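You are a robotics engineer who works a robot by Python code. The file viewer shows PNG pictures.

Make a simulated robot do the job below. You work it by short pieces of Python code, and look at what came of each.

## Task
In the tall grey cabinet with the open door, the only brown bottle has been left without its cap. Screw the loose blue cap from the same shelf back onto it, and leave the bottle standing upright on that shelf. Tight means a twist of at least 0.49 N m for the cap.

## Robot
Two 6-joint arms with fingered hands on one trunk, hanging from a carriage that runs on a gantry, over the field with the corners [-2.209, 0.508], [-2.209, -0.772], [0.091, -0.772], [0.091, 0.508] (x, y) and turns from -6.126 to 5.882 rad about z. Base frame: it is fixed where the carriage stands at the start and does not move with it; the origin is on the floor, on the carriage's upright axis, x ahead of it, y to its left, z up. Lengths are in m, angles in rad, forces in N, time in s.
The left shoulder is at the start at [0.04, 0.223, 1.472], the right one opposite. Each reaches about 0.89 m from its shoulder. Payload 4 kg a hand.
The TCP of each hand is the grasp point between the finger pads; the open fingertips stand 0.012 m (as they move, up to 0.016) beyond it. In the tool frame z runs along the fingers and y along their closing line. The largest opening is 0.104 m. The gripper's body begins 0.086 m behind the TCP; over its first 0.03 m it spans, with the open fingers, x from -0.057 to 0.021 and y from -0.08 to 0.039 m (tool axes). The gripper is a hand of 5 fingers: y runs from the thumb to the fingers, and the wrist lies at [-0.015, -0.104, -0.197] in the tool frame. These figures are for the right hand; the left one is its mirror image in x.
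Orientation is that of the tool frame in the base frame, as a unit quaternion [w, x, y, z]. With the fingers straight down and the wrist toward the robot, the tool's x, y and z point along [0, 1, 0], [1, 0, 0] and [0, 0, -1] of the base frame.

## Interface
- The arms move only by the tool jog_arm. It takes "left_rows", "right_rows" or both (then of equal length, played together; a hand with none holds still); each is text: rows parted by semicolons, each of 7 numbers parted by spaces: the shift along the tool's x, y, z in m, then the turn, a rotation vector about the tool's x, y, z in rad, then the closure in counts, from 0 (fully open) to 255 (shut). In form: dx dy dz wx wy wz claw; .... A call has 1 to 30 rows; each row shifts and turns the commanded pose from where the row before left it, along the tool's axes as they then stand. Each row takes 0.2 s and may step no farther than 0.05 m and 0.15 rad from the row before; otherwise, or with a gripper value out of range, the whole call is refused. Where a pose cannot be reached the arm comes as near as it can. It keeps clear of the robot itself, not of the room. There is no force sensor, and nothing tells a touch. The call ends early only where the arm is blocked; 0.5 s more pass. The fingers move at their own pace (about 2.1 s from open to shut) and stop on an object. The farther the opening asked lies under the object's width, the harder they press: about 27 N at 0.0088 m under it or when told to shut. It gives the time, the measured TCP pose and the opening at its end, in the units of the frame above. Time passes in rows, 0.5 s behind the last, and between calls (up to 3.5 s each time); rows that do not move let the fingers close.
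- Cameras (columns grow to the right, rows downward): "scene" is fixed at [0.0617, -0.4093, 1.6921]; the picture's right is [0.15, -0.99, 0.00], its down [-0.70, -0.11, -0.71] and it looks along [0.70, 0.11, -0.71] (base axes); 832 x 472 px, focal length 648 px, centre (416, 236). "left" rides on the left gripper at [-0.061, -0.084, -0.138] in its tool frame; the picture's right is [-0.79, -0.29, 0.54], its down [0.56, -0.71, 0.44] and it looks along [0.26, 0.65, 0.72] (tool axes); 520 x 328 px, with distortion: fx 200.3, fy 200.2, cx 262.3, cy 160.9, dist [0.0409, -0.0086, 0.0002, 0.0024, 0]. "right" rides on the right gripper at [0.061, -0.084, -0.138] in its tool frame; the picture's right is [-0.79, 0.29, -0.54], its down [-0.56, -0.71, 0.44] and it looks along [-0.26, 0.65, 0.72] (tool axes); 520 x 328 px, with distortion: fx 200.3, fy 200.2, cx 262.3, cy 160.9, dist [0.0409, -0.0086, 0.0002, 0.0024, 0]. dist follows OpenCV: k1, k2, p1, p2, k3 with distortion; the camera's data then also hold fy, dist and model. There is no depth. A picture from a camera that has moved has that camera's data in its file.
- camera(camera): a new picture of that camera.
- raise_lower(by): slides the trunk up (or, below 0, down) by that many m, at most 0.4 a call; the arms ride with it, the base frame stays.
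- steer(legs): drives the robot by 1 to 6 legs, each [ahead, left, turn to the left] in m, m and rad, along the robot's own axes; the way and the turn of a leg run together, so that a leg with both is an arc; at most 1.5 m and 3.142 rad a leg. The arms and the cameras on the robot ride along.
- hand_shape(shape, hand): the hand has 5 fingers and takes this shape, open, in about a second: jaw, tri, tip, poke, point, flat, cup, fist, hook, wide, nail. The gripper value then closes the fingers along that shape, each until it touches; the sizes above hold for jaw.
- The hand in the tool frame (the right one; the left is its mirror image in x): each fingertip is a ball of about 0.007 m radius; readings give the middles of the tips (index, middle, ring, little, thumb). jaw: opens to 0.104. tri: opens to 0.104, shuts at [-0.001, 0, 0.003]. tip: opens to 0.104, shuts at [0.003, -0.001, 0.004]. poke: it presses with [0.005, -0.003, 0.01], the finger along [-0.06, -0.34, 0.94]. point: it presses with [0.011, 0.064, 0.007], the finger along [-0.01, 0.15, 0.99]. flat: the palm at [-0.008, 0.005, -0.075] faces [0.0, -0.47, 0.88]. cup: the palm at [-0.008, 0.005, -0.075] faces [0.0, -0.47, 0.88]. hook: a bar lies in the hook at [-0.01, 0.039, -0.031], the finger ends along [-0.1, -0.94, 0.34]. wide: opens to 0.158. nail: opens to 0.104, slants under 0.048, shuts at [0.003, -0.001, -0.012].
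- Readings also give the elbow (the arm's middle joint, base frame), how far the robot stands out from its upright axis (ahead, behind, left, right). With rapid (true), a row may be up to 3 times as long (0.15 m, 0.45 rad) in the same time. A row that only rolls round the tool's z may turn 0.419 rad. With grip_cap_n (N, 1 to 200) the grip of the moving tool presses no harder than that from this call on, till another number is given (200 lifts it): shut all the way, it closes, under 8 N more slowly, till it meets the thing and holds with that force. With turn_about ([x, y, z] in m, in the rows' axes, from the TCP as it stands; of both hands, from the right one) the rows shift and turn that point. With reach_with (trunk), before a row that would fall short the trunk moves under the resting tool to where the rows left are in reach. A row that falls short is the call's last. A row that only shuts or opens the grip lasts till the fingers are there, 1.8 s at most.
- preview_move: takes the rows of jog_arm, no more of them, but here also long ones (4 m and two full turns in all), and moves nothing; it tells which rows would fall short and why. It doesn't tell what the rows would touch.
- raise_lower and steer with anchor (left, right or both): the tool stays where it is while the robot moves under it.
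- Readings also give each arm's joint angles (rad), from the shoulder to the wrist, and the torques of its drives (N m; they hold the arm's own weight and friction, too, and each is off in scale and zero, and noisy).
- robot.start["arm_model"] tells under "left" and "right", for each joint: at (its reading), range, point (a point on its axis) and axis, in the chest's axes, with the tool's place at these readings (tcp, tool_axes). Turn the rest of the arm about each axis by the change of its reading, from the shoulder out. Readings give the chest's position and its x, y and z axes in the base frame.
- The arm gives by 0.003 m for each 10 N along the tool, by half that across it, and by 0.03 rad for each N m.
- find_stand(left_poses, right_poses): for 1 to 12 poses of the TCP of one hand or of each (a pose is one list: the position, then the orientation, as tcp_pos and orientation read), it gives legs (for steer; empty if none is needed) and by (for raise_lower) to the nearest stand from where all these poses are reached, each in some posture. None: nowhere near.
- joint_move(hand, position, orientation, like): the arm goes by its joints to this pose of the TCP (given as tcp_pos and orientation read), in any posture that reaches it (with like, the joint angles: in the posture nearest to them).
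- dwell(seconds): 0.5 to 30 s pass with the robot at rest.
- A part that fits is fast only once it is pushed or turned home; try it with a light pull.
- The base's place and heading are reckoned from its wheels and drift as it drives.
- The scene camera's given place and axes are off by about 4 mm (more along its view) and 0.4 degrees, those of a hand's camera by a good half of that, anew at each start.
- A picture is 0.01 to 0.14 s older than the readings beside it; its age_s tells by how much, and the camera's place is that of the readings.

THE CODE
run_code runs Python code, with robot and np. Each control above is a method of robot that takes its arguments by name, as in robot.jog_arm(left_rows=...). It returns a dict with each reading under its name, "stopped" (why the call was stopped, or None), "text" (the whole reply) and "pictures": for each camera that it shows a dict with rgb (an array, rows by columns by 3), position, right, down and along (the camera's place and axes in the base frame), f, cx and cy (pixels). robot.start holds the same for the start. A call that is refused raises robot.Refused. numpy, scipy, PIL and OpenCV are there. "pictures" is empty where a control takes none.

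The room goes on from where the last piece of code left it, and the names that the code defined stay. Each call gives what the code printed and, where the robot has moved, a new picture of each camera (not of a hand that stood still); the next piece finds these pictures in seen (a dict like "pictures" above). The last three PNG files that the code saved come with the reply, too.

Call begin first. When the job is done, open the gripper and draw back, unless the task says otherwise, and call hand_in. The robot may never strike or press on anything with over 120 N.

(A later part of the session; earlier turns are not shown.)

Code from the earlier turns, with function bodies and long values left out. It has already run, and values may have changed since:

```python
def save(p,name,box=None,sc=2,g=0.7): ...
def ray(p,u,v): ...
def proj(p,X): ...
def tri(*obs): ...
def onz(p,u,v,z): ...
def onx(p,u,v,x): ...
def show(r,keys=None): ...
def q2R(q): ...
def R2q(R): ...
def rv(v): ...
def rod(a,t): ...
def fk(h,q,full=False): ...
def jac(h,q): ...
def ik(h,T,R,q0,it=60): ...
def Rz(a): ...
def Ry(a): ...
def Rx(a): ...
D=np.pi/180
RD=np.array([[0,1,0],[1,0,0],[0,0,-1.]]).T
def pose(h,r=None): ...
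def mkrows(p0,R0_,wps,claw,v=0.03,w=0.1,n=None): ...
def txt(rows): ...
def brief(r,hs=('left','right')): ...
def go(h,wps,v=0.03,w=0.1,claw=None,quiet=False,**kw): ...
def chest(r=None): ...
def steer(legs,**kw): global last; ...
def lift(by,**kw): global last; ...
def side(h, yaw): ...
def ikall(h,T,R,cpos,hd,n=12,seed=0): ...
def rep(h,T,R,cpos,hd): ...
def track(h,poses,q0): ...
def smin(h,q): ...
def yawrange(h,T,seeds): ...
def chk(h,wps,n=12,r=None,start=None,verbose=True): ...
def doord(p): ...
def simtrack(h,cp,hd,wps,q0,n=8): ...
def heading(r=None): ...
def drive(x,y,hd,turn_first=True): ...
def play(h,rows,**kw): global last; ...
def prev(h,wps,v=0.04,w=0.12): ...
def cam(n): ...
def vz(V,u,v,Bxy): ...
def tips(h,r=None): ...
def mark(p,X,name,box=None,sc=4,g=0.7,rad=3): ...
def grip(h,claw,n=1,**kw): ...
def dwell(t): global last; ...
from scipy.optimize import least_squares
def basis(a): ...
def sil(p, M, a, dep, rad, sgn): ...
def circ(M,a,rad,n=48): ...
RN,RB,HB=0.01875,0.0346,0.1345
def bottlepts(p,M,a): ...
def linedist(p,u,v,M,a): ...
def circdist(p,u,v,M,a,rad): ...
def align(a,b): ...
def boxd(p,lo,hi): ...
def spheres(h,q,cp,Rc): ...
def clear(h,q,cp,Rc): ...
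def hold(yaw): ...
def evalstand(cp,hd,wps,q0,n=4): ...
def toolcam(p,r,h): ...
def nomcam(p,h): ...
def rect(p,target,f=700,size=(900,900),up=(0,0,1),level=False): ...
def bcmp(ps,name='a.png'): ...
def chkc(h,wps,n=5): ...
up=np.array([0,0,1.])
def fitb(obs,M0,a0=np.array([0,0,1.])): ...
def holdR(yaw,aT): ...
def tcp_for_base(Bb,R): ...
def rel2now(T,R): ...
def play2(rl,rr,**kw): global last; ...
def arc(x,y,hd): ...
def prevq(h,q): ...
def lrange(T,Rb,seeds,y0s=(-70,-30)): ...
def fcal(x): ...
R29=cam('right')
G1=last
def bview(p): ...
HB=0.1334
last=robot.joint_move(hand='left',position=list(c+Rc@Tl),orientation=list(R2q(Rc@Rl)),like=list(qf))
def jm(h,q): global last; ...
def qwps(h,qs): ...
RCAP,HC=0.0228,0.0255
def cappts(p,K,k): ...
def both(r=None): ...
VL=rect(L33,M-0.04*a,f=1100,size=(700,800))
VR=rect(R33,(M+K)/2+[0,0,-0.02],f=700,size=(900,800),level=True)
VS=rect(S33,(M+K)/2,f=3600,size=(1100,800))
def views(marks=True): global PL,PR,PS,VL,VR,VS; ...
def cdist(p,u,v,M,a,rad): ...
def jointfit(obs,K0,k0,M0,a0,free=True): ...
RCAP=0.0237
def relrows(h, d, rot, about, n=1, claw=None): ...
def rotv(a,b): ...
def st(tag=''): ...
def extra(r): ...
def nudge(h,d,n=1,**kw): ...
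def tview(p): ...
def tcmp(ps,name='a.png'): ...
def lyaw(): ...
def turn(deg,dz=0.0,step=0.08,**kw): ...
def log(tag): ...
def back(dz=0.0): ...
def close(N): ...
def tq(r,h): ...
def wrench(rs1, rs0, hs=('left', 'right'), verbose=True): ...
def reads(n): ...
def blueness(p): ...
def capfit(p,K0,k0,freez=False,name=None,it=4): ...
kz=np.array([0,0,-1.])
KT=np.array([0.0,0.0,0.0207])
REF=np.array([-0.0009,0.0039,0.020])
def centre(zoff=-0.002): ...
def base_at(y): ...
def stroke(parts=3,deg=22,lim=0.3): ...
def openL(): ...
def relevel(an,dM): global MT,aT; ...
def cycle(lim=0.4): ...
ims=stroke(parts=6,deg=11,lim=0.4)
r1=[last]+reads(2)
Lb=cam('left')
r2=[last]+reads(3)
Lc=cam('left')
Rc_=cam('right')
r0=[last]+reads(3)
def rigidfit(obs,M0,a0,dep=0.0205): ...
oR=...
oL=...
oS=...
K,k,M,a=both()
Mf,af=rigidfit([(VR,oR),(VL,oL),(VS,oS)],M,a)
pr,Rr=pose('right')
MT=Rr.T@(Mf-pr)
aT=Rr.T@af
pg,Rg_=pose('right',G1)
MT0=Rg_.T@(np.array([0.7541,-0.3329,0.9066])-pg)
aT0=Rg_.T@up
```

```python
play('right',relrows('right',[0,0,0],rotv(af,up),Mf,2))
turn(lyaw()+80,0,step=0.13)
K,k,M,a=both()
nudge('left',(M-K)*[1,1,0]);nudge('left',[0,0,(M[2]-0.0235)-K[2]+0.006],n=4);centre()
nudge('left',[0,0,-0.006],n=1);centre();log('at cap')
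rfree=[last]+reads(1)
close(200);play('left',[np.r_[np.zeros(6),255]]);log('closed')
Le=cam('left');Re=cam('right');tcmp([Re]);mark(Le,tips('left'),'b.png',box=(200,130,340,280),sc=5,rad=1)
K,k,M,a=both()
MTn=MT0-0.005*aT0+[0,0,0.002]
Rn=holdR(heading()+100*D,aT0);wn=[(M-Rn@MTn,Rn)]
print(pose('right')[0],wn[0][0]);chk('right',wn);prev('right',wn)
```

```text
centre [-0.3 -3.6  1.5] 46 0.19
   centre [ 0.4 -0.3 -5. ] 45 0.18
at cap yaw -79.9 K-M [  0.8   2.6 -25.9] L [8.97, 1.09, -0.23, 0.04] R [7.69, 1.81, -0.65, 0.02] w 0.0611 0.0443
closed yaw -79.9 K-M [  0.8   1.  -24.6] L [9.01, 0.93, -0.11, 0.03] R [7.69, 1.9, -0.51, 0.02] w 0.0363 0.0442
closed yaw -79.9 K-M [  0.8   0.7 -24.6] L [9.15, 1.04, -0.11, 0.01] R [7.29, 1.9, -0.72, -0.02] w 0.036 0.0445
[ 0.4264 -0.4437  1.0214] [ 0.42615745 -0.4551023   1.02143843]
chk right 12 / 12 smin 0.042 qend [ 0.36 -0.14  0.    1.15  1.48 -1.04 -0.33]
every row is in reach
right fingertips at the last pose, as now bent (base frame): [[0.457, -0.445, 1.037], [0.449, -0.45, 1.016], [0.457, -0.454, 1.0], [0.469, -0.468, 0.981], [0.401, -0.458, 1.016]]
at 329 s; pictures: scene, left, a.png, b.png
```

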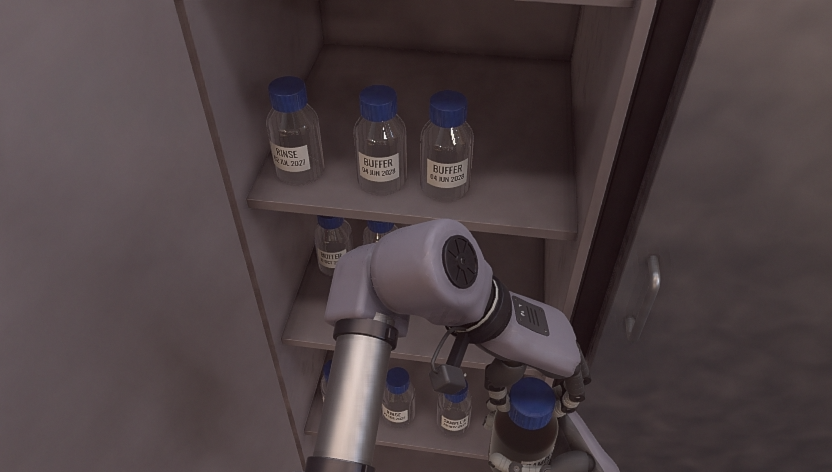

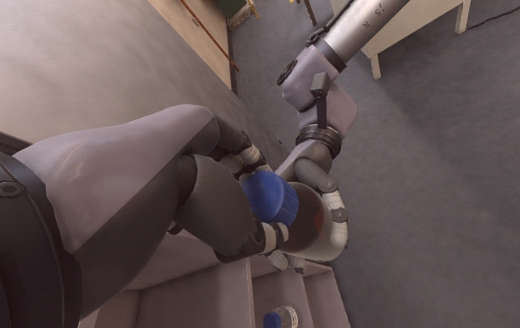

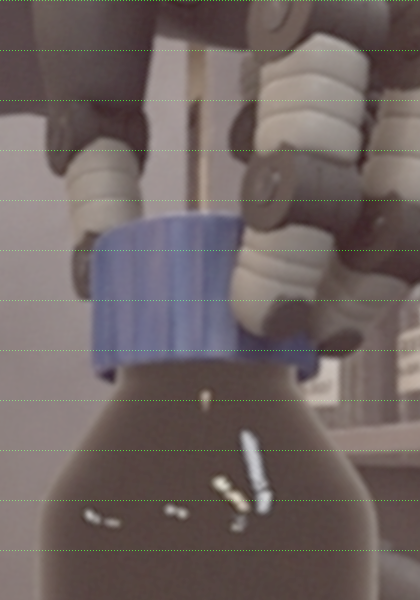

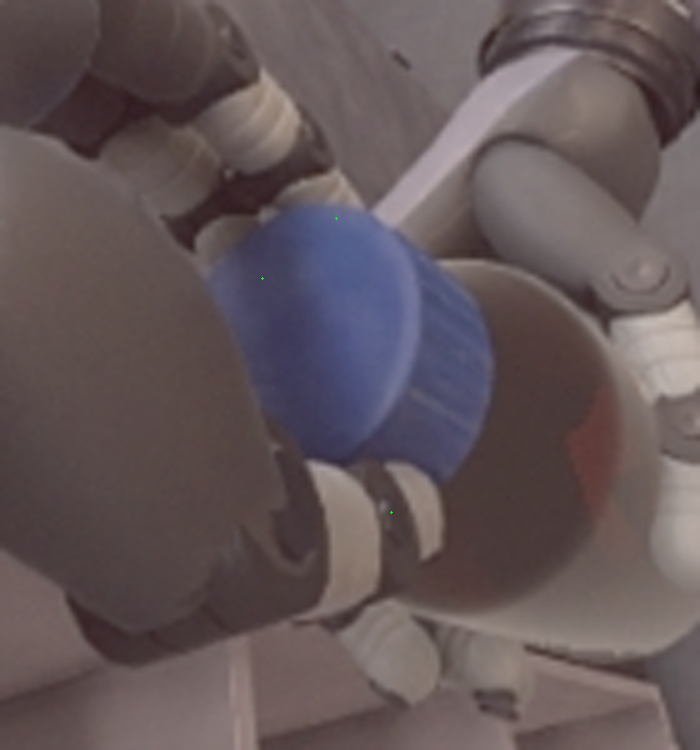

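```python
def capnow(): return capfit(nomcam(cam('left'),'left'),REF+[0,0,-0.003],kz,True)[0]
k0_=capnow()
grip('right',255,grip_cap_n=3);k1_=capnow();print(((k1_-k0_)*1000).round(1),last['left_gripper_width'])
if np.linalg.norm(k1_-k0_)<0.002:
    grip('right',60,grip_cap_n=200);k2_=capnow();print(((k2_-k0_)*1000).round(1),last['left_gripper_width'],last['left_joint torques'])
    Rf1=cam('right')
    go('right',wn,v=0.004,w=0.06);Rf2=cam('right')
    grip('right',255,n=2,grip_cap_n=8);Rf3=cam('right')
    grip('right',255,n=2,grip_cap_n=200);Rf4=cam('right');log('regrip');print(((capnow()-k0_)*1000).round(1))
    bcmp((R29,Rf2,Rf3,Rf4))
```

```text
t 330.0 stopped None chest [-0.1307, -0.5206, 1.4302] base [-0.1292, -0.5201, 0.003]
  right [0.4266, -0.444, 1.0214] [0.539, -0.393, -0.533, -0.52] w 0.0481 q [0.456, -0.127, 0.0, 0.84, 1.812, -1.084, -0.445] tq [17.14, -3.38, 0.45, 7.03, 1.71, -0.85, -0.06] elb [0.0899, -0.7002, 1.1383]
  tips [[0.009, 0.0382, 0.0041], [-0.0099, 0.0262, 0.0032], [-0.0279, 0.0279, -0.0002], [-0.0501, 0.0321, -0.0136], [-0.0003, -0.029, 0.0027]]
[-0.1 -0.1 -0. ] 0.036
t 331.7 stopped None chest [-0.1307, -0.5206, 1.4302] base [-0.1292, -0.5201, 0.003]
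  right [0.4263, -0.4442, 1.0212] [0.537, -0.394, -0.534, -0.52] w 0.0801 q [0.456, -0.127, 0.0, 0.838, 1.813, -1.086, -0.45] tq [15.16, -3.53, 0.3, 6.64, 1.21, -0.5, 0.0] elb [0.0899, -0.7002, 1.1383]
  tips [[0.0104, 0.0495, 0.0036], [-0.0099, 0.0478, 0.0036], [-0.0297, 0.0473, 0.0008], [-0.0531, 0.0455, -0.0138], [-0.0005, -0.048, 0.003]]
[0.1 0.1 0.6] 0.0357 [23.21, -3.54, -0.98, 9.97, 1.38, -0.35, 0.04]
t 333.2 stopped None chest [-0.1306, -0.5206, 1.4302] base [-0.1292, -0.5201, 0.003]
  right [0.4247, -0.4543, 1.0209] [-0.451, 0.424, 0.623, 0.478] w 0.0786 q [0.361, -0.145, 0.0, 1.145, 1.491, -1.044, -0.335] tq [15.35, -3.7, 0.39, 6.97, 1.15, -0.23, -0.07] elb [0.0608, -0.6945, 1.1242]
  err [-0.0015  0.0008 -0.0005] [ 0.0071  0.0012 -0.0006]
t 334.9 stopped None chest [-0.1307, -0.5206, 1.4302] base [-0.1292, -0.5201, 0.003]
  right [0.4246, -0.4543, 1.0208] [-0.452, 0.424, 0.622, 0.478] w 0.0604 q [0.361, -0.145, 0.0, 1.143, 1.492, -1.044, -0.337] tq [14.87, -3.91, 0.39, 7.01, 1.1, -0.22, -0.04] elb [0.0608, -0.6945, 1.1242]
  tips [[0.0092, 0.0461, 0.0039], [-0.0102, 0.0339, 0.004], [-0.0286, 0.0363, 0.0004], [-0.0519, 0.0363, -0.0123], [-0.0004, -0.0338, 0.0031]]
t 335.8 stopped None chest [-0.1307, -0.5206, 1.4302] base [-0.1292, -0.5201, 0.003]
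  right [0.4246, -0.454, 1.0208] [-0.452, 0.425, 0.622, 0.478] w 0.0516 q [0.361, -0.145, 0.0, 1.143, 1.492, -1.044, -0.335] tq [14.56, -3.17, 0.45, 7.44, 1.17, -0.23, -0.12] elb [0.0608, -0.6945, 1.1242]
  tips [[0.0095, 0.0411, 0.0034], [-0.0102, 0.0339, 0.004], [-0.0291, 0.0338, 0.0001], [-0.0502, 0.0329, -0.0118], [0.0002, -0.0311, 0.0036]]
regrip yaw -79.9 K-M [ 12.8  -6.6 -30. ] L [9.73, 1.19, -0.33, -0.02] R [7.44, 1.17, -0.23, -0.12] w 0.0357 0.0516
[-0.2 -0.3  0.5]
at 336 s; pictures: scene, right, a.png
```

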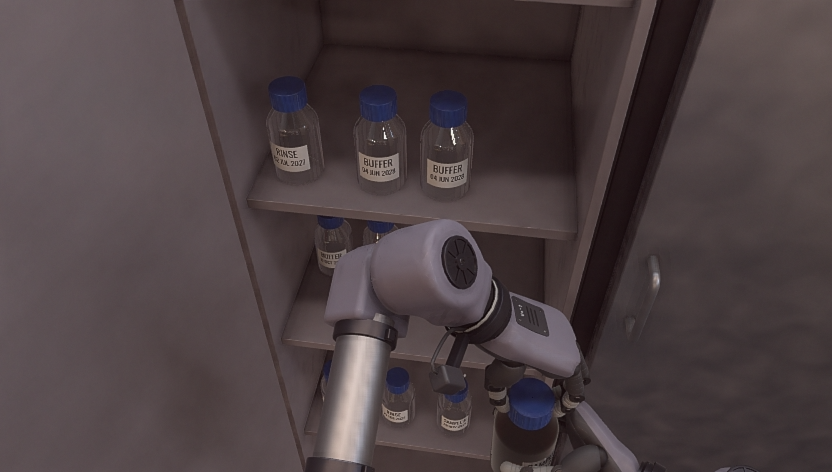

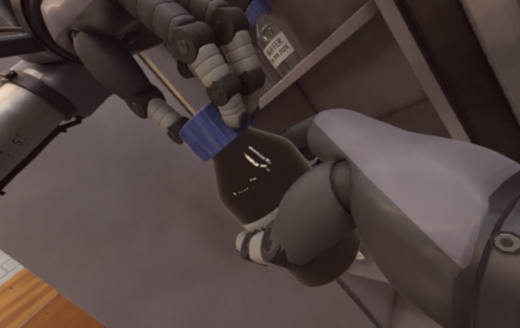

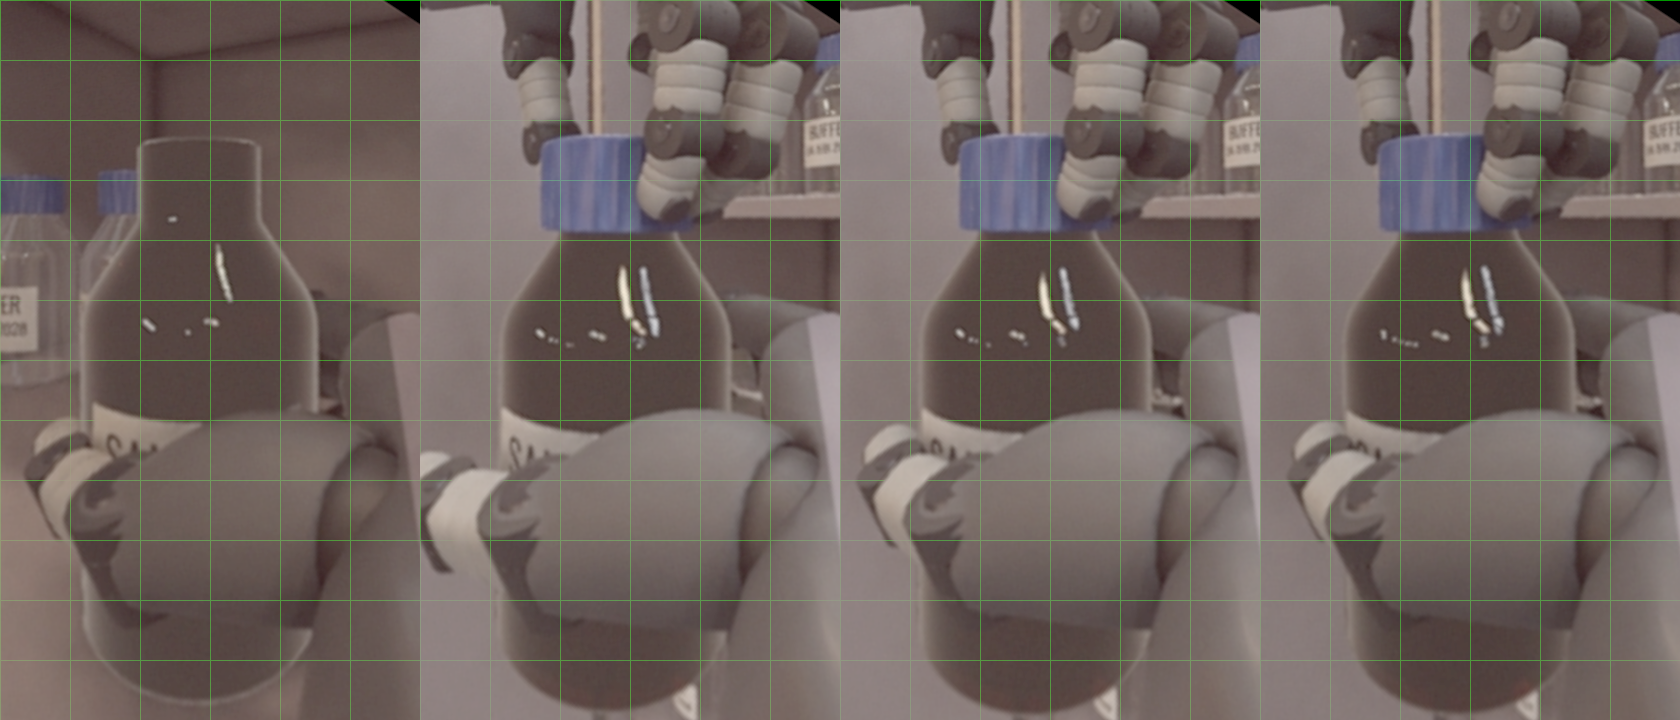

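```python
pl,Rl_=pose('left');pr,Rr=pose('right')
Mnow=pl+Rl_@KT+[0,0,0.0245];MT=Rr.T@(Mnow-pr);aT=Rr.T@up;print(MT.round(4),aT.round(3))
rz=[last]+reads(1)
def base2(y):
    b=base_at(y)[0];b0=base_at(-79.9)[0]
    return [{'left_joint torques':np.mean([x['left_joint torques'] for x in rz],0)+np.array(b['left_joint torques'])-np.array(b0['left_joint torques']),'right_joint torques':np.mean([x['right_joint torques'] for x in rz],0)}]
for i in range(6):
    turn(4,0,step=0.08);log('turn');w_=wrench([last],base2(lyaw()))
    if -w_[5]>0.68 or np.linalg.norm(w_[:3])>12: break
r3=[last]+reads(2);Rg1=cam('right')
openL();r0=[last]+reads(2);wrench(r3,r0)
Rg2=cam('right')
nudge('left',[0,0,0.045],n=3);Rg3=cam('right')
bcmp((Rf4,Rg1,Rg2,Rg3));print(last['right_fingertips'])
```

```text
[ 0.0694  0.0207 -0.0303] [ 0.968  0.21  -0.135]
turn   yaw -84.1 K-M [ -0.   -0.1 -23.7] L [9.99, 1.29, -0.27, -0.13] R [7.41, 1.07, -0.29, -0.05] w 0.0357 0.0503
    ('left', 'right') F [-0.3 -0.9 -0.1] T [ 0.01 -0.08 -0.08] cw twist 0.08 +- 0.05 res 0.72
turn   yaw -87.6 K-M [ -0.2   1.2 -25.6] L [9.75, 1.1, 0.16, -0.27] R [7.92, 1.16, -0.38, -0.02] w 0.0344 0.0497
    ('left', 'right') F [-1.1 -1.1 -1.1] T [ 0.14 -0.08 -0.3 ] cw twist 0.30 +- 0.05 res 0.84
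turn   yaw -91.3 K-M [ -0.3   0.9 -25.4] L [8.84, 0.89, 0.25, -0.51] R [7.89, 1.43, -0.52, -0.09] w 0.0341 0.0485
    ('left', 'right') F [-0.8 -0.7 -2.4] T [ 0.17 -0.06 -0.51] cw twist 0.51 +- 0.05 res 0.88
turn   yaw -95.2 K-M [ -0.4   0.2 -25. ] L [9.26, 0.67, 0.02, -0.61] R [8.72, 1.36, -0.83, -0.13] w 0.0342 0.0474
    ('left', 'right') F [ 0.8  0.6 -2.7] T [ 0.2  -0.07 -0.57] cw twist 0.57 +- 0.05 res 1.17
turn   yaw -98.9 K-M [ -1.4  -0.1 -23.2] L [8.49, 0.46, 0.14, -0.75] R [8.39, 1.33, -0.92, -0.13] w 0.0342 0.0467
    ('left', 'right') F [ 0.9  1.3 -3. ] T [ 0.3  -0.11 -0.72] cw twist 0.72 +- 0.05 res 1.08
open   yaw -99.9 K-M [ -2.6   2.3 -24.1] L [8.81, 1.08, 0.06, 0.05] R [8.17, 1.63, -0.14, -0.01] w 0.0628 0.0479
    ('left', 'right') F [ 2.4  3.1 -0.8] T [ 0.33 -0.1  -0.8 ] cw twist 0.80 +- 0.05 res 1.3
[[0.009, 0.0404, 0.004], [-0.0104, 0.0278, 0.0045], [-0.0282, 0.0306, 0.0002], [-0.0502, 0.0325, -0.0125], [-0.0005, -0.0276, 0.0025]]
at 345 s; pictures: scene, right, left, a.png
```

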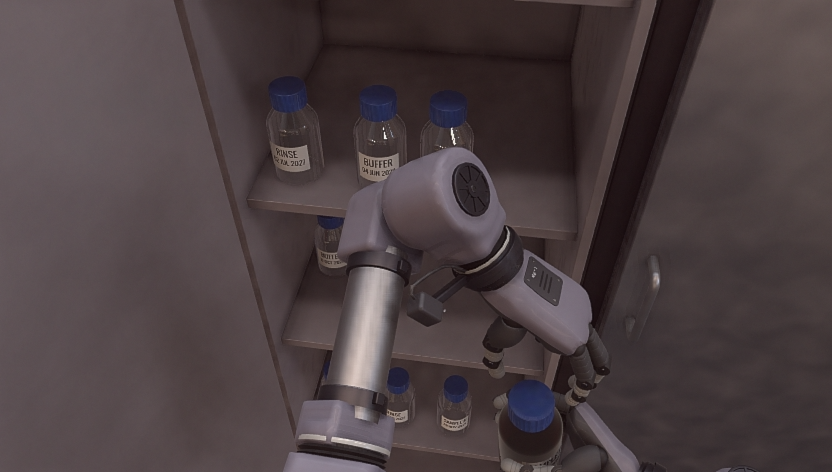

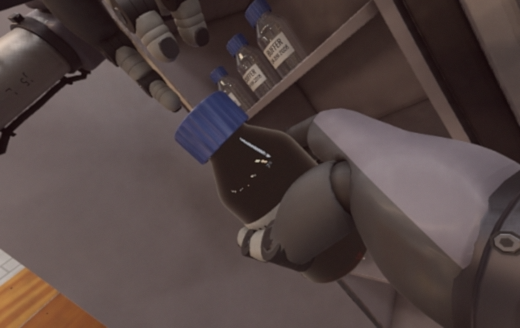

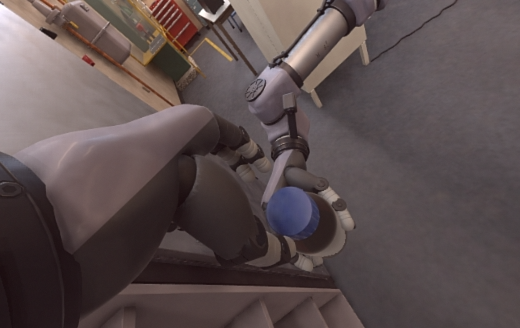

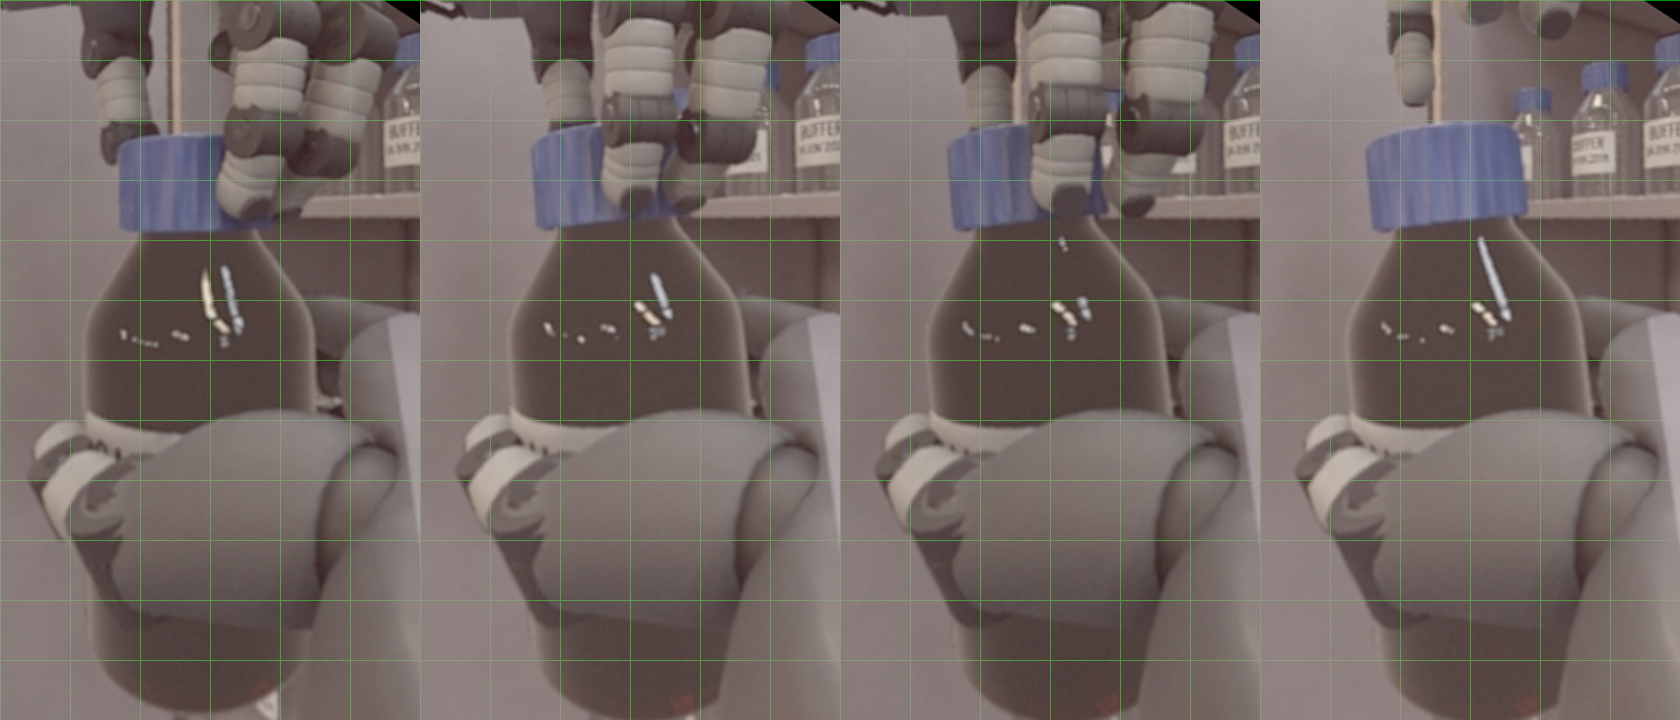

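```python
views(False)
c,Rc=chest()
for T,y in(([0.30,0.22,-0.50],-50),([0.27,0.2,-0.55],-45),([0.33,0.2,-0.5],-60)):
    w=[(c+Rc@[0.52,0.17,-0.30],Rc@Rz(-75*D)@RD),(c+Rc@T,Rc@Rz(y*D)@RD)]
    chk('left',w)
```

```text
chk left 24 / 24 smin 0.088 qend [-0.42  0.58  0.    1.95 -2.15  0.99  2.31]
chk left 24 / 24 smin 0.081 qend [-0.51  0.44  0.    1.89 -2.26  0.87  2.26]
chk left 24 / 24 smin 0.101 qend [-0.26  0.46  0.    1.85 -2.15  1.19  2.11]
at 345 s; pictures: a.png, b.png, c.png
```

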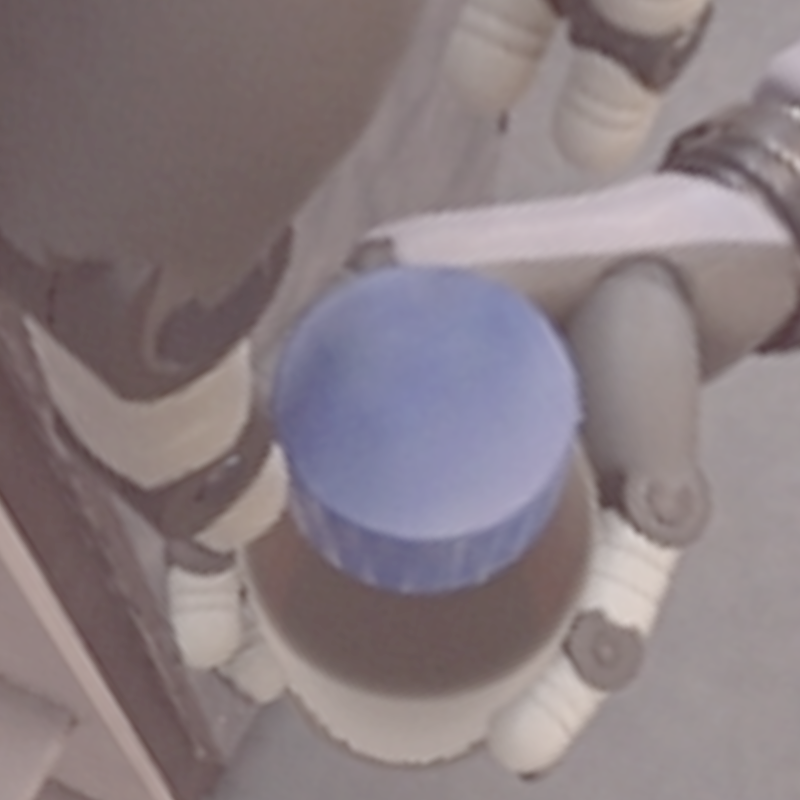

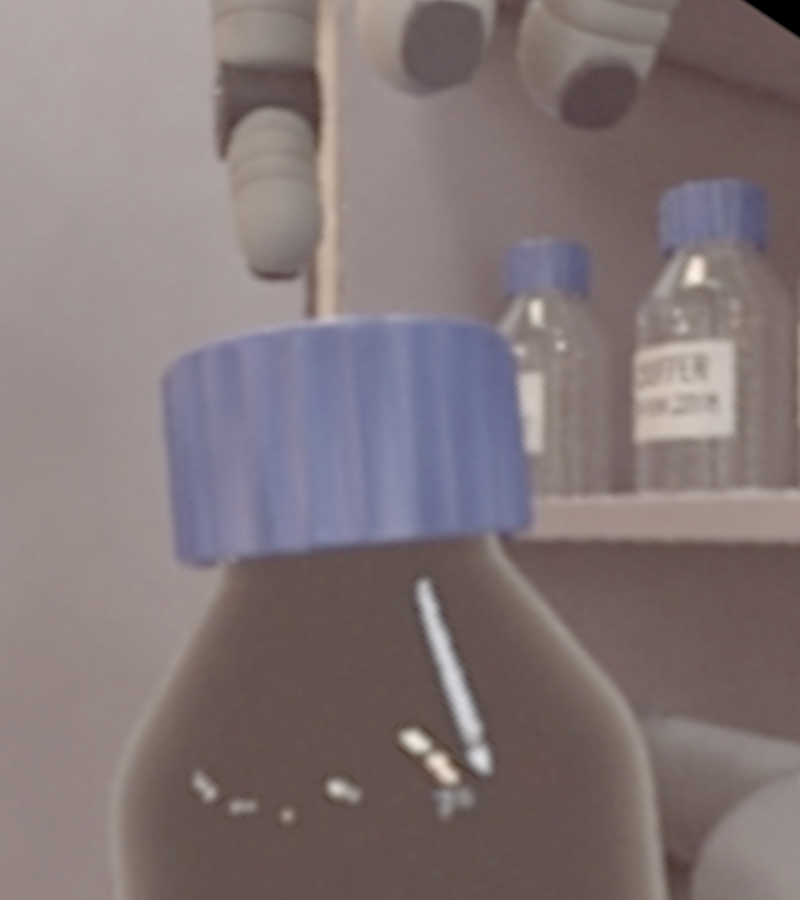

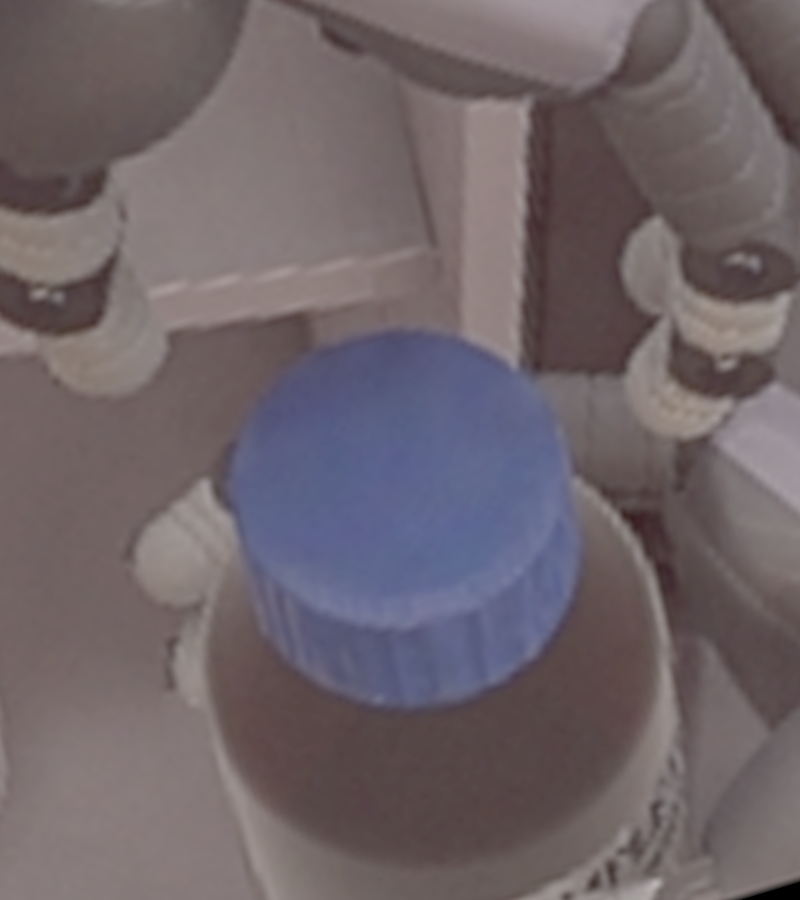

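```python
oR={'cside':[(162,390),(175,550),(517,360),(533,515)],'body':[(112,820),(116,890),(657,800),(668,890)],'ctop':[(210,345),(280,324),(360,314),(440,316),(490,328)],'cbot':[(240,561),(320,549),(400,540),(480,534)]}
oL={'ctop':[(425,263),(330,297),(274,400),(330,510),(425,541),(520,508),(581,400),(525,297)],'cbot':[(330,560),(420,593),(510,565)],'base':[(400,767),(330,742),(470,750)]}
oS={'ctop':[(400,327),(290,365),(230,475),(290,585),(400,628),(510,580),(570,475),(510,365)],'cbot':[(300,672),(410,708),(530,660)],'body':[(205,680),(262,880),(672,660)]}
K,k,M,a=both()
Mf,af=rigidfit([(VR,oR),(VL,oL),(VS,oS)],M,a)
pr,Rr=pose('right');MT=Rr.T@(Mf-pr);aT=Rr.T@af;print('now',MT.round(4),aT.round(3))
def handclear(m_,a_):
    b=m_@a_-HB;print('ring',(np.array([-0.015,-0.056,-0.133])@a_-0.034-b).round(4),'heel',(np.array([-0.05,-0.02,-0.10])@a_-b).round(4),'little',(np.array([-0.05,0.033,-0.013])@a_-0.008-b).round(4),'little open',(np.array([-0.0546,0.055,-0.018])@a_-0.008-b).round(4))
handclear(MT,aT)
baseT=MT-HB*aT
ql,_,_=ik('left',np.array([0.27,0.17,-0.55]),Rz(-45*D)@RD,[-0.51,0.44,0,1.89,-2.26,0.87,2.26]);print(ql.round(2))
for cp,hd in(([-0.05,-0.41,0.95],28),([-0.03,-0.43,0.97],26),([-0.02,-0.42,1.0],22)):
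    cp=np.array(cp);print(cp,hd,clear('left',ql,cp,Rz(hd*D))['door'])
    Rh=holdR(62*D,aT);Tdn=tcp_for_base([0.756,-0.321,0.772],Rh)
    simtrack('right',cp,hd*D,[(np.array([0.60,-0.40,0.86]),Rh),(Tdn+[0,0,0.02],Rh),(Tdn,Rh),(Tdn-0.075*Rh[:,2]*[1,1,0]+[0,0,0.008],Rh),(np.array([0.60,-0.40,0.86]),Rh)],[0.2,-0.1,0,1.8,0.2,-0.6,1.3])
```

```text
M [ 0.4267 -0.4732  1.0995] dM [-0.0074  0.0017  0.0029] a [-0.064  0.103  0.993] rms 0.32 [ 0.0006 -0.0004  0.0013 -0.0021 -0.0002 -0.0008  0.0013  0.0006 -0.0004]
now [ 0.074   0.0145 -0.0279] [ 0.986  0.166 -0.021]
ring 0.0021 heel 0.0069 little 0.0059 little open 0.0051
[-0.5   0.33  0.    1.92 -2.36  0.93  2.26]
[-0.05 -0.41  0.95] 28 (0.173, 'fing')
32 / 32 q0 [ 0.16  0.21  0.    2.2  -0.04 -0.71  1.67]
    [ 0.65  0.06  0.    1.42 -0.03 -0.42  1.5 ] smin 0.058 elb [ 0.304 -0.498  0.695] wr [ 0.585 -0.424  0.821]
    [ 0.63  0.06  0.    1.39 -0.04 -0.37  1.51] smin 0.051 elb [ 0.299 -0.5    0.689] wr [ 0.585 -0.424  0.801]
    [ 0.46  0.2   0.    1.67  0.06 -0.48  1.55] smin 0.074 elb [ 0.279 -0.564  0.662] wr [ 0.549 -0.49   0.809]
    [ 0.16  0.21  0.    2.2  -0.04 -0.71  1.67] smin 0.094 elb [ 0.197 -0.614  0.623] wr [ 0.418 -0.527  0.832]
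[-0.03 -0.43  0.97] 26 (0.181, 'fork')
32 / 32 q0 [ 0.15 -0.01  0.    2.21 -0.02 -0.7   1.43]
    [ 0.63 -0.05  0.    1.4  -0.1  -0.37  1.48] smin 0.051 elb [ 0.299 -0.499  0.709] wr [ 0.585 -0.424  0.821]
    [ 0.6  -0.05  0.    1.37 -0.11 -0.32  1.49] smin 0.043 elb [ 0.294 -0.501  0.704] wr [ 0.585 -0.424  0.801]
    [ 0.45  0.07  0.    1.67  0.03 -0.46  1.46] smin 0.071 elb [ 0.271 -0.556  0.673] wr [ 0.549 -0.49   0.809]
    [ 0.15 -0.01  0.    2.21 -0.02 -0.7   1.43] smin 0.103 elb [ 0.176 -0.574  0.634] wr [ 0.418 -0.527  0.832]
[-0.02 -0.42  1.  ] 22 (0.151, 'fork')
32 / 32 q0 [ 0.11 -0.11  0.    2.17  0.09 -0.64  1.25]
    [ 0.6  -0.13  0.    1.36 -0.01 -0.31  1.33] smin 0.045 elb [ 0.287 -0.49   0.736] wr [ 0.585 -0.424  0.821]
    [ 0.59 -0.12  0.    1.32 -0.   -0.26  1.33] smin 0.037 elb [ 0.284 -0.493  0.732] wr [ 0.585 -0.424  0.801]
    [ 0.43 -0.02  0.    1.63  0.13 -0.41  1.29] smin 0.065 elb [ 0.256 -0.542  0.7  ] wr [ 0.549 -0.49   0.809]
    [ 0.11 -0.11  0.    2.17  0.09 -0.64  1.25] smin 0.107 elb [ 0.151 -0.552  0.664] wr [ 0.418 -0.527  0.832]
at 345 s; pictures: none, as the robot has not moved
```

```python
c,Rc=chest()
cpA=np.array([-0.05,-0.41,0.95]);hA=28*D;RA=Rz(hA)
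wl=[(c+Rc@[0.52,0.19,-0.29],Rc@Rz(-75*D)@RD),(c+Rc@[0.27,0.19,-0.55],Rc@Rz(-45*D)@RD)]
Rh=holdR(62*D,aT)
wr=[(c+Rc@[0.56,-0.20,-0.24],holdR(heading()+62*D,aT)),(c+Rc@RA.T@(np.array([0.59,-0.405,0.865])-cpA),Rc@RA.T@Rh)]
prev('left',wl);prev('right',wr)
if chk('left',wl) and chk('right',wr):
    go('left',wl[:1],v=0.03,w=0.1)
    rr=mkrows(*pose('right'),wr,255,v=0.025,w=0.07);rl=mkrows(*pose('left'),wl[1:],105,n=min(len(rr),20));print(len(rr))
    play2(rl,rr);brief(last)
    if np.linalg.norm(pose('right')[0]-wr[-1][0])<0.01 and np.linalg.norm(pose('left')[0]-wl[-1][0])<0.01:
        lift(-0.28);lift(float(cpA[2]-chest()[0][2]))
        drive(cpA[0],cpA[1],hA)
Rh1=cam('right');bcmp((Rg3,Rh1))
```

```text
every row is in reach
left fingertips at the last pose, as now bent (base frame): [[0.16, -0.362, 0.876], [0.174, -0.349, 0.876], [0.153, -0.306, 0.936], [0.162, -0.293, 0.942], [0.112, -0.302, 0.877]]
every row is in reach
right fingertips at the last pose, as now bent (base frame): [[0.458, -0.843, 1.363], [0.453, -0.836, 1.342], [0.452, -0.843, 1.324], [0.445, -0.856, 1.304], [0.42, -0.79, 1.343]]
chk left 24 / 24 smin 0.083 qend [-0.51  0.4   0.    1.9  -2.29  0.89  2.26]
chk right 24 / 24 smin 0.053 qend [ 0.14  0.23  0.    2.24 -0.05 -0.74  1.68]
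t 346.2 stopped None chest [-0.1306, -0.5208, 1.4302] base [-0.1292, -0.5201, 0.003]
  left [0.3894, -0.3315, 1.1398] [-0.003, 0.991, 0.131, 0.0] w 0.0623 q [0.583, 0.314, 0.0, 1.515, -2.187, 1.855, 2.079] tq [19.96, 3.19, -0.86, 7.51, 0.93, -0.17, 0.01] elb [0.1135, -0.1925, 1.1732]
  err [ 0.0003 -0.0012 -0.0003] [0.006  0.0006 0.0006]
21
t 350.9 stopped None chest [-0.1308, -0.5205, 1.4302] base [-0.1292, -0.5201, 0.003]
  left [0.1402, -0.3286, 0.8801] [0.001, 0.925, 0.381, 0.0] w 0.0623 q [-0.506, 0.405, 0.0, 1.892, -2.283, 0.89, 2.257] tq [1.79, 5.07, -0.86, 9.53, 0.99, -0.33, 0.09] elb [-0.2174, -0.1624, 1.1378]
  right [0.4324, -0.8157, 1.3477] [-0.145, 0.662, 0.265, 0.686] w 0.0477 q [0.129, 0.222, 0.0, 2.257, -0.058, -0.737, 1.682] tq [11.36, 3.87, 0.38, 6.9, -1.2, 1.59, 0.01] elb [-0.0179, -0.8203, 1.0996]
t 354.9 stopped None chest [-0.1302, -0.5201, 1.1502] base [-0.1292, -0.5201, 0.003]
  left [0.1394, -0.3292, 0.6] [0.001, 0.925, 0.381, 0.0] w 0.0623 q [-0.508, 0.407, 0.0, 1.895, -2.283, 0.89, 2.258] tq [1.52, 3.92, -0.73, 8.88, 1.06, -0.56, -0.01] elb [-0.2178, -0.1601, 0.8585]
  right [0.4337, -0.8137, 1.0666] [-0.147, 0.661, 0.266, 0.687] w 0.0483 q [0.133, 0.216, 0.0, 2.258, -0.056, -0.738, 1.677] tq [11.04, 4.28, 0.36, 7.0, -1.11, 1.58, -0.03] elb [-0.0156, -0.8205, 0.8204]
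t 357.9 stopped None chest [-0.1321, -0.5206, 0.9506] base [-0.1292, -0.5201, 0.003]
  left [0.1387, -0.3299, 0.4003] [0.001, 0.925, 0.381, 0.0] w 0.0623 q [-0.506, 0.407, 0.0, 1.894, -2.283, 0.89, 2.258] tq [1.2, 3.98, -0.73, 8.71, 1.05, -0.56, -0.03] elb [-0.2155, -0.162, 0.6574]
  right [0.4323, -0.8137, 0.8676] [-0.146, 0.661, 0.265, 0.687] w 0.0473 q [0.131, 0.216, 0.0, 2.258, -0.058, -0.737, 1.679] tq [11.1, 3.77, 0.39, 6.78, -1.15, 1.58, -0.02] elb [-0.0153, -0.8223, 0.6196]
t 361.2 stopped None chest [-0.0508, -0.4089, 0.9507] base [-0.0546, -0.4116, 0.498]
  left [0.0962, -0.1136, 0.4001] [0.001, 0.804, 0.595, 0.0] w 0.0623 q [-0.506, 0.405, 0.0, 1.892, -2.281, 0.888, 2.255] tq [1.17, 4.62, -0.94, 8.94, 1.01, -0.52, 0.03] elb [-0.2971, -0.1345, 0.6599]
  right [0.5865, -0.4015, 0.8662] [-0.308, 0.578, 0.419, 0.629] w 0.0479 q [0.131, 0.216, 0.0, 2.257, -0.058, -0.742, 1.676] tq [11.15, 4.33, 0.31, 7.39, -1.13, 1.49, 0.03] elb [0.189, -0.6186, 0.6229]
at 361 s; pictures: scene, right, left, a.png
```

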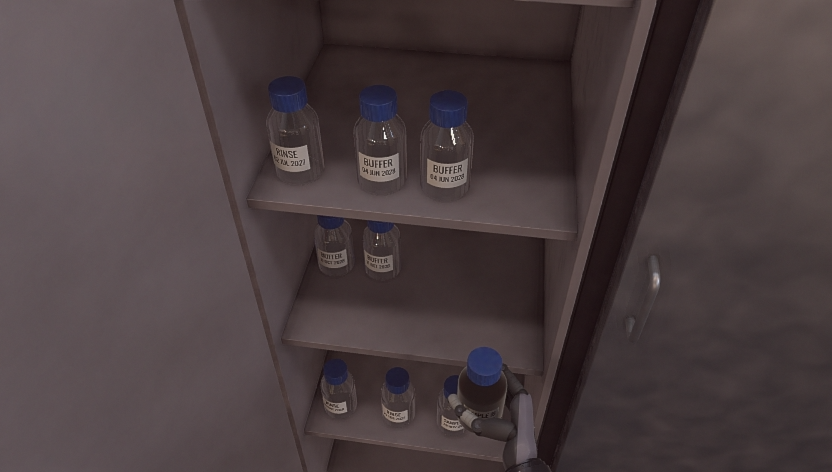

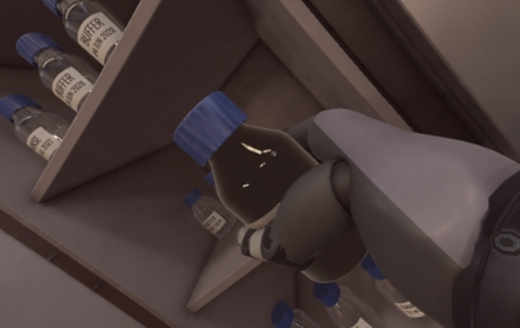

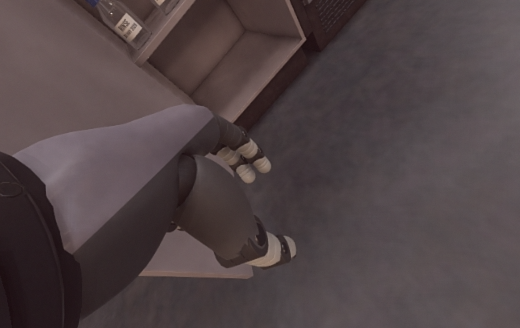

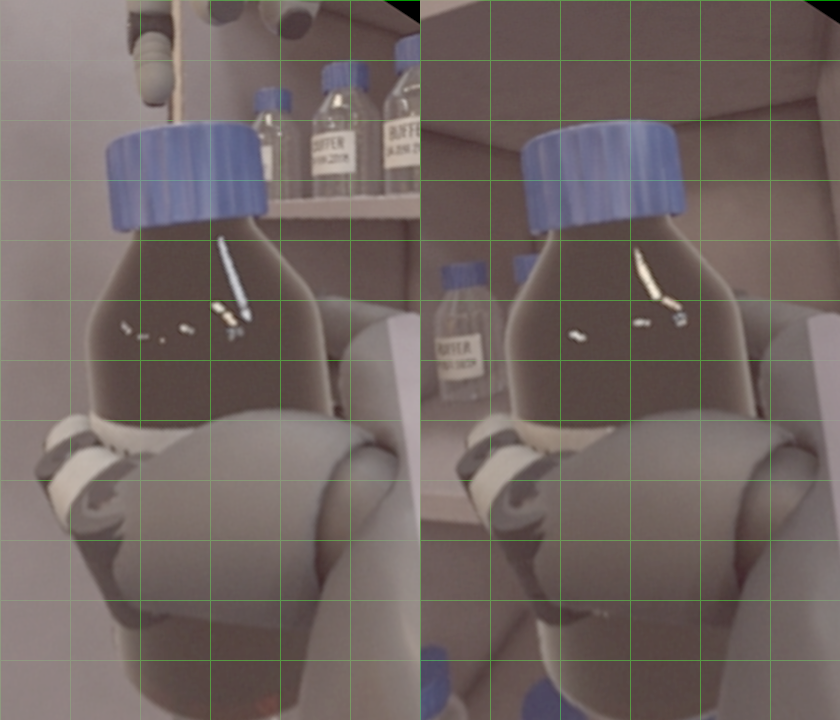

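```python
Sh=cam('scene');pr,Rr=pose('right')
edge=[[0.69,y,0.771] for y in np.arange(-0.52,-0.075,0.04)]+[[0.6922,-0.0758,1.0777]]
mark(Rh1,edge,'b.png',sc=3,rad=3)
aT=aT+np.array([0,-0.008,0.014]);aT/=np.linalg.norm(aT);MT=MT+[0,-0.0006,0.001];baseT=MT-HB*aT;handclear(MT,aT)
fw=np.array([np.cos(30*D),np.sin(30*D),0])
Rp=align(up,up+0.035*fw)@holdR(62*D,aT)
Tin=tcp_for_base([0.752,-0.322,0.793],Rp)
w=[(np.array([0.68,-0.36,Tin[2]+0.005]),Rp),(Tin,Rp)]
prev('right',w)
if chkc('right',w)>0.015: go('right',w,v=0.015)
Rh2=cam('right');Sh2=cam('scene');pr,Rr=pose('right')
mark(Sh2,np.vstack([bottlepts(Sh2,pr+Rr@MT,Rr@aT),circ(pr+Rr@(MT+0.005*aT),Rr@aT,RCAP,24)]),'a.png',box=(360,220,580,440),sc=5,rad=2)
Vh=rect(Rh2,pr+Rr@(MT-0.06*aT),f=500,level=True);mark(Vh,bottlepts(Vh,pr+Rr@MT,Rr@aT),'c.png',sc=1,g=0.6,rad=2)
```

```text
ring 0.0012 heel 0.0061 little 0.0059 little open 0.0049
every row is in reach
right fingertips at the last pose, as now bent (base frame): [[0.799, -0.31, 0.865], [0.79, -0.306, 0.844], [0.792, -0.314, 0.826], [0.793, -0.328, 0.806], [0.741, -0.282, 0.846]]
smin 0.065 {'upper': (0.165, 'cam'), 'shelf': (0.022, 'hand'), 'right': (0.051, 'hand'), 'left': (0.257, 'fork'), 'b1': (0.088, 'fing'), 'ub': (0.199, 'cam'), 'door': (0.284, 'fork')}
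t 364.7 stopped None chest [-0.0493, -0.4098, 0.9496] base [-0.0545, -0.4115, 0.498]
  right [0.762, -0.2964, 0.8502] [-0.315, 0.589, 0.412, 0.62] w 0.0467 q [0.641, 0.065, 0.0, 1.454, -0.035, -0.468, 1.52] tq [20.8, 1.63, 0.39, 8.71, -1.17, 1.44, 0.05] elb [0.3056, -0.4988, 0.6917]
  err [-0.0024  0.0004  0.    ] [ 0.0033 -0.0011 -0.0015]
at 365 s; pictures: scene, right, b.png, a.png, c.png
```

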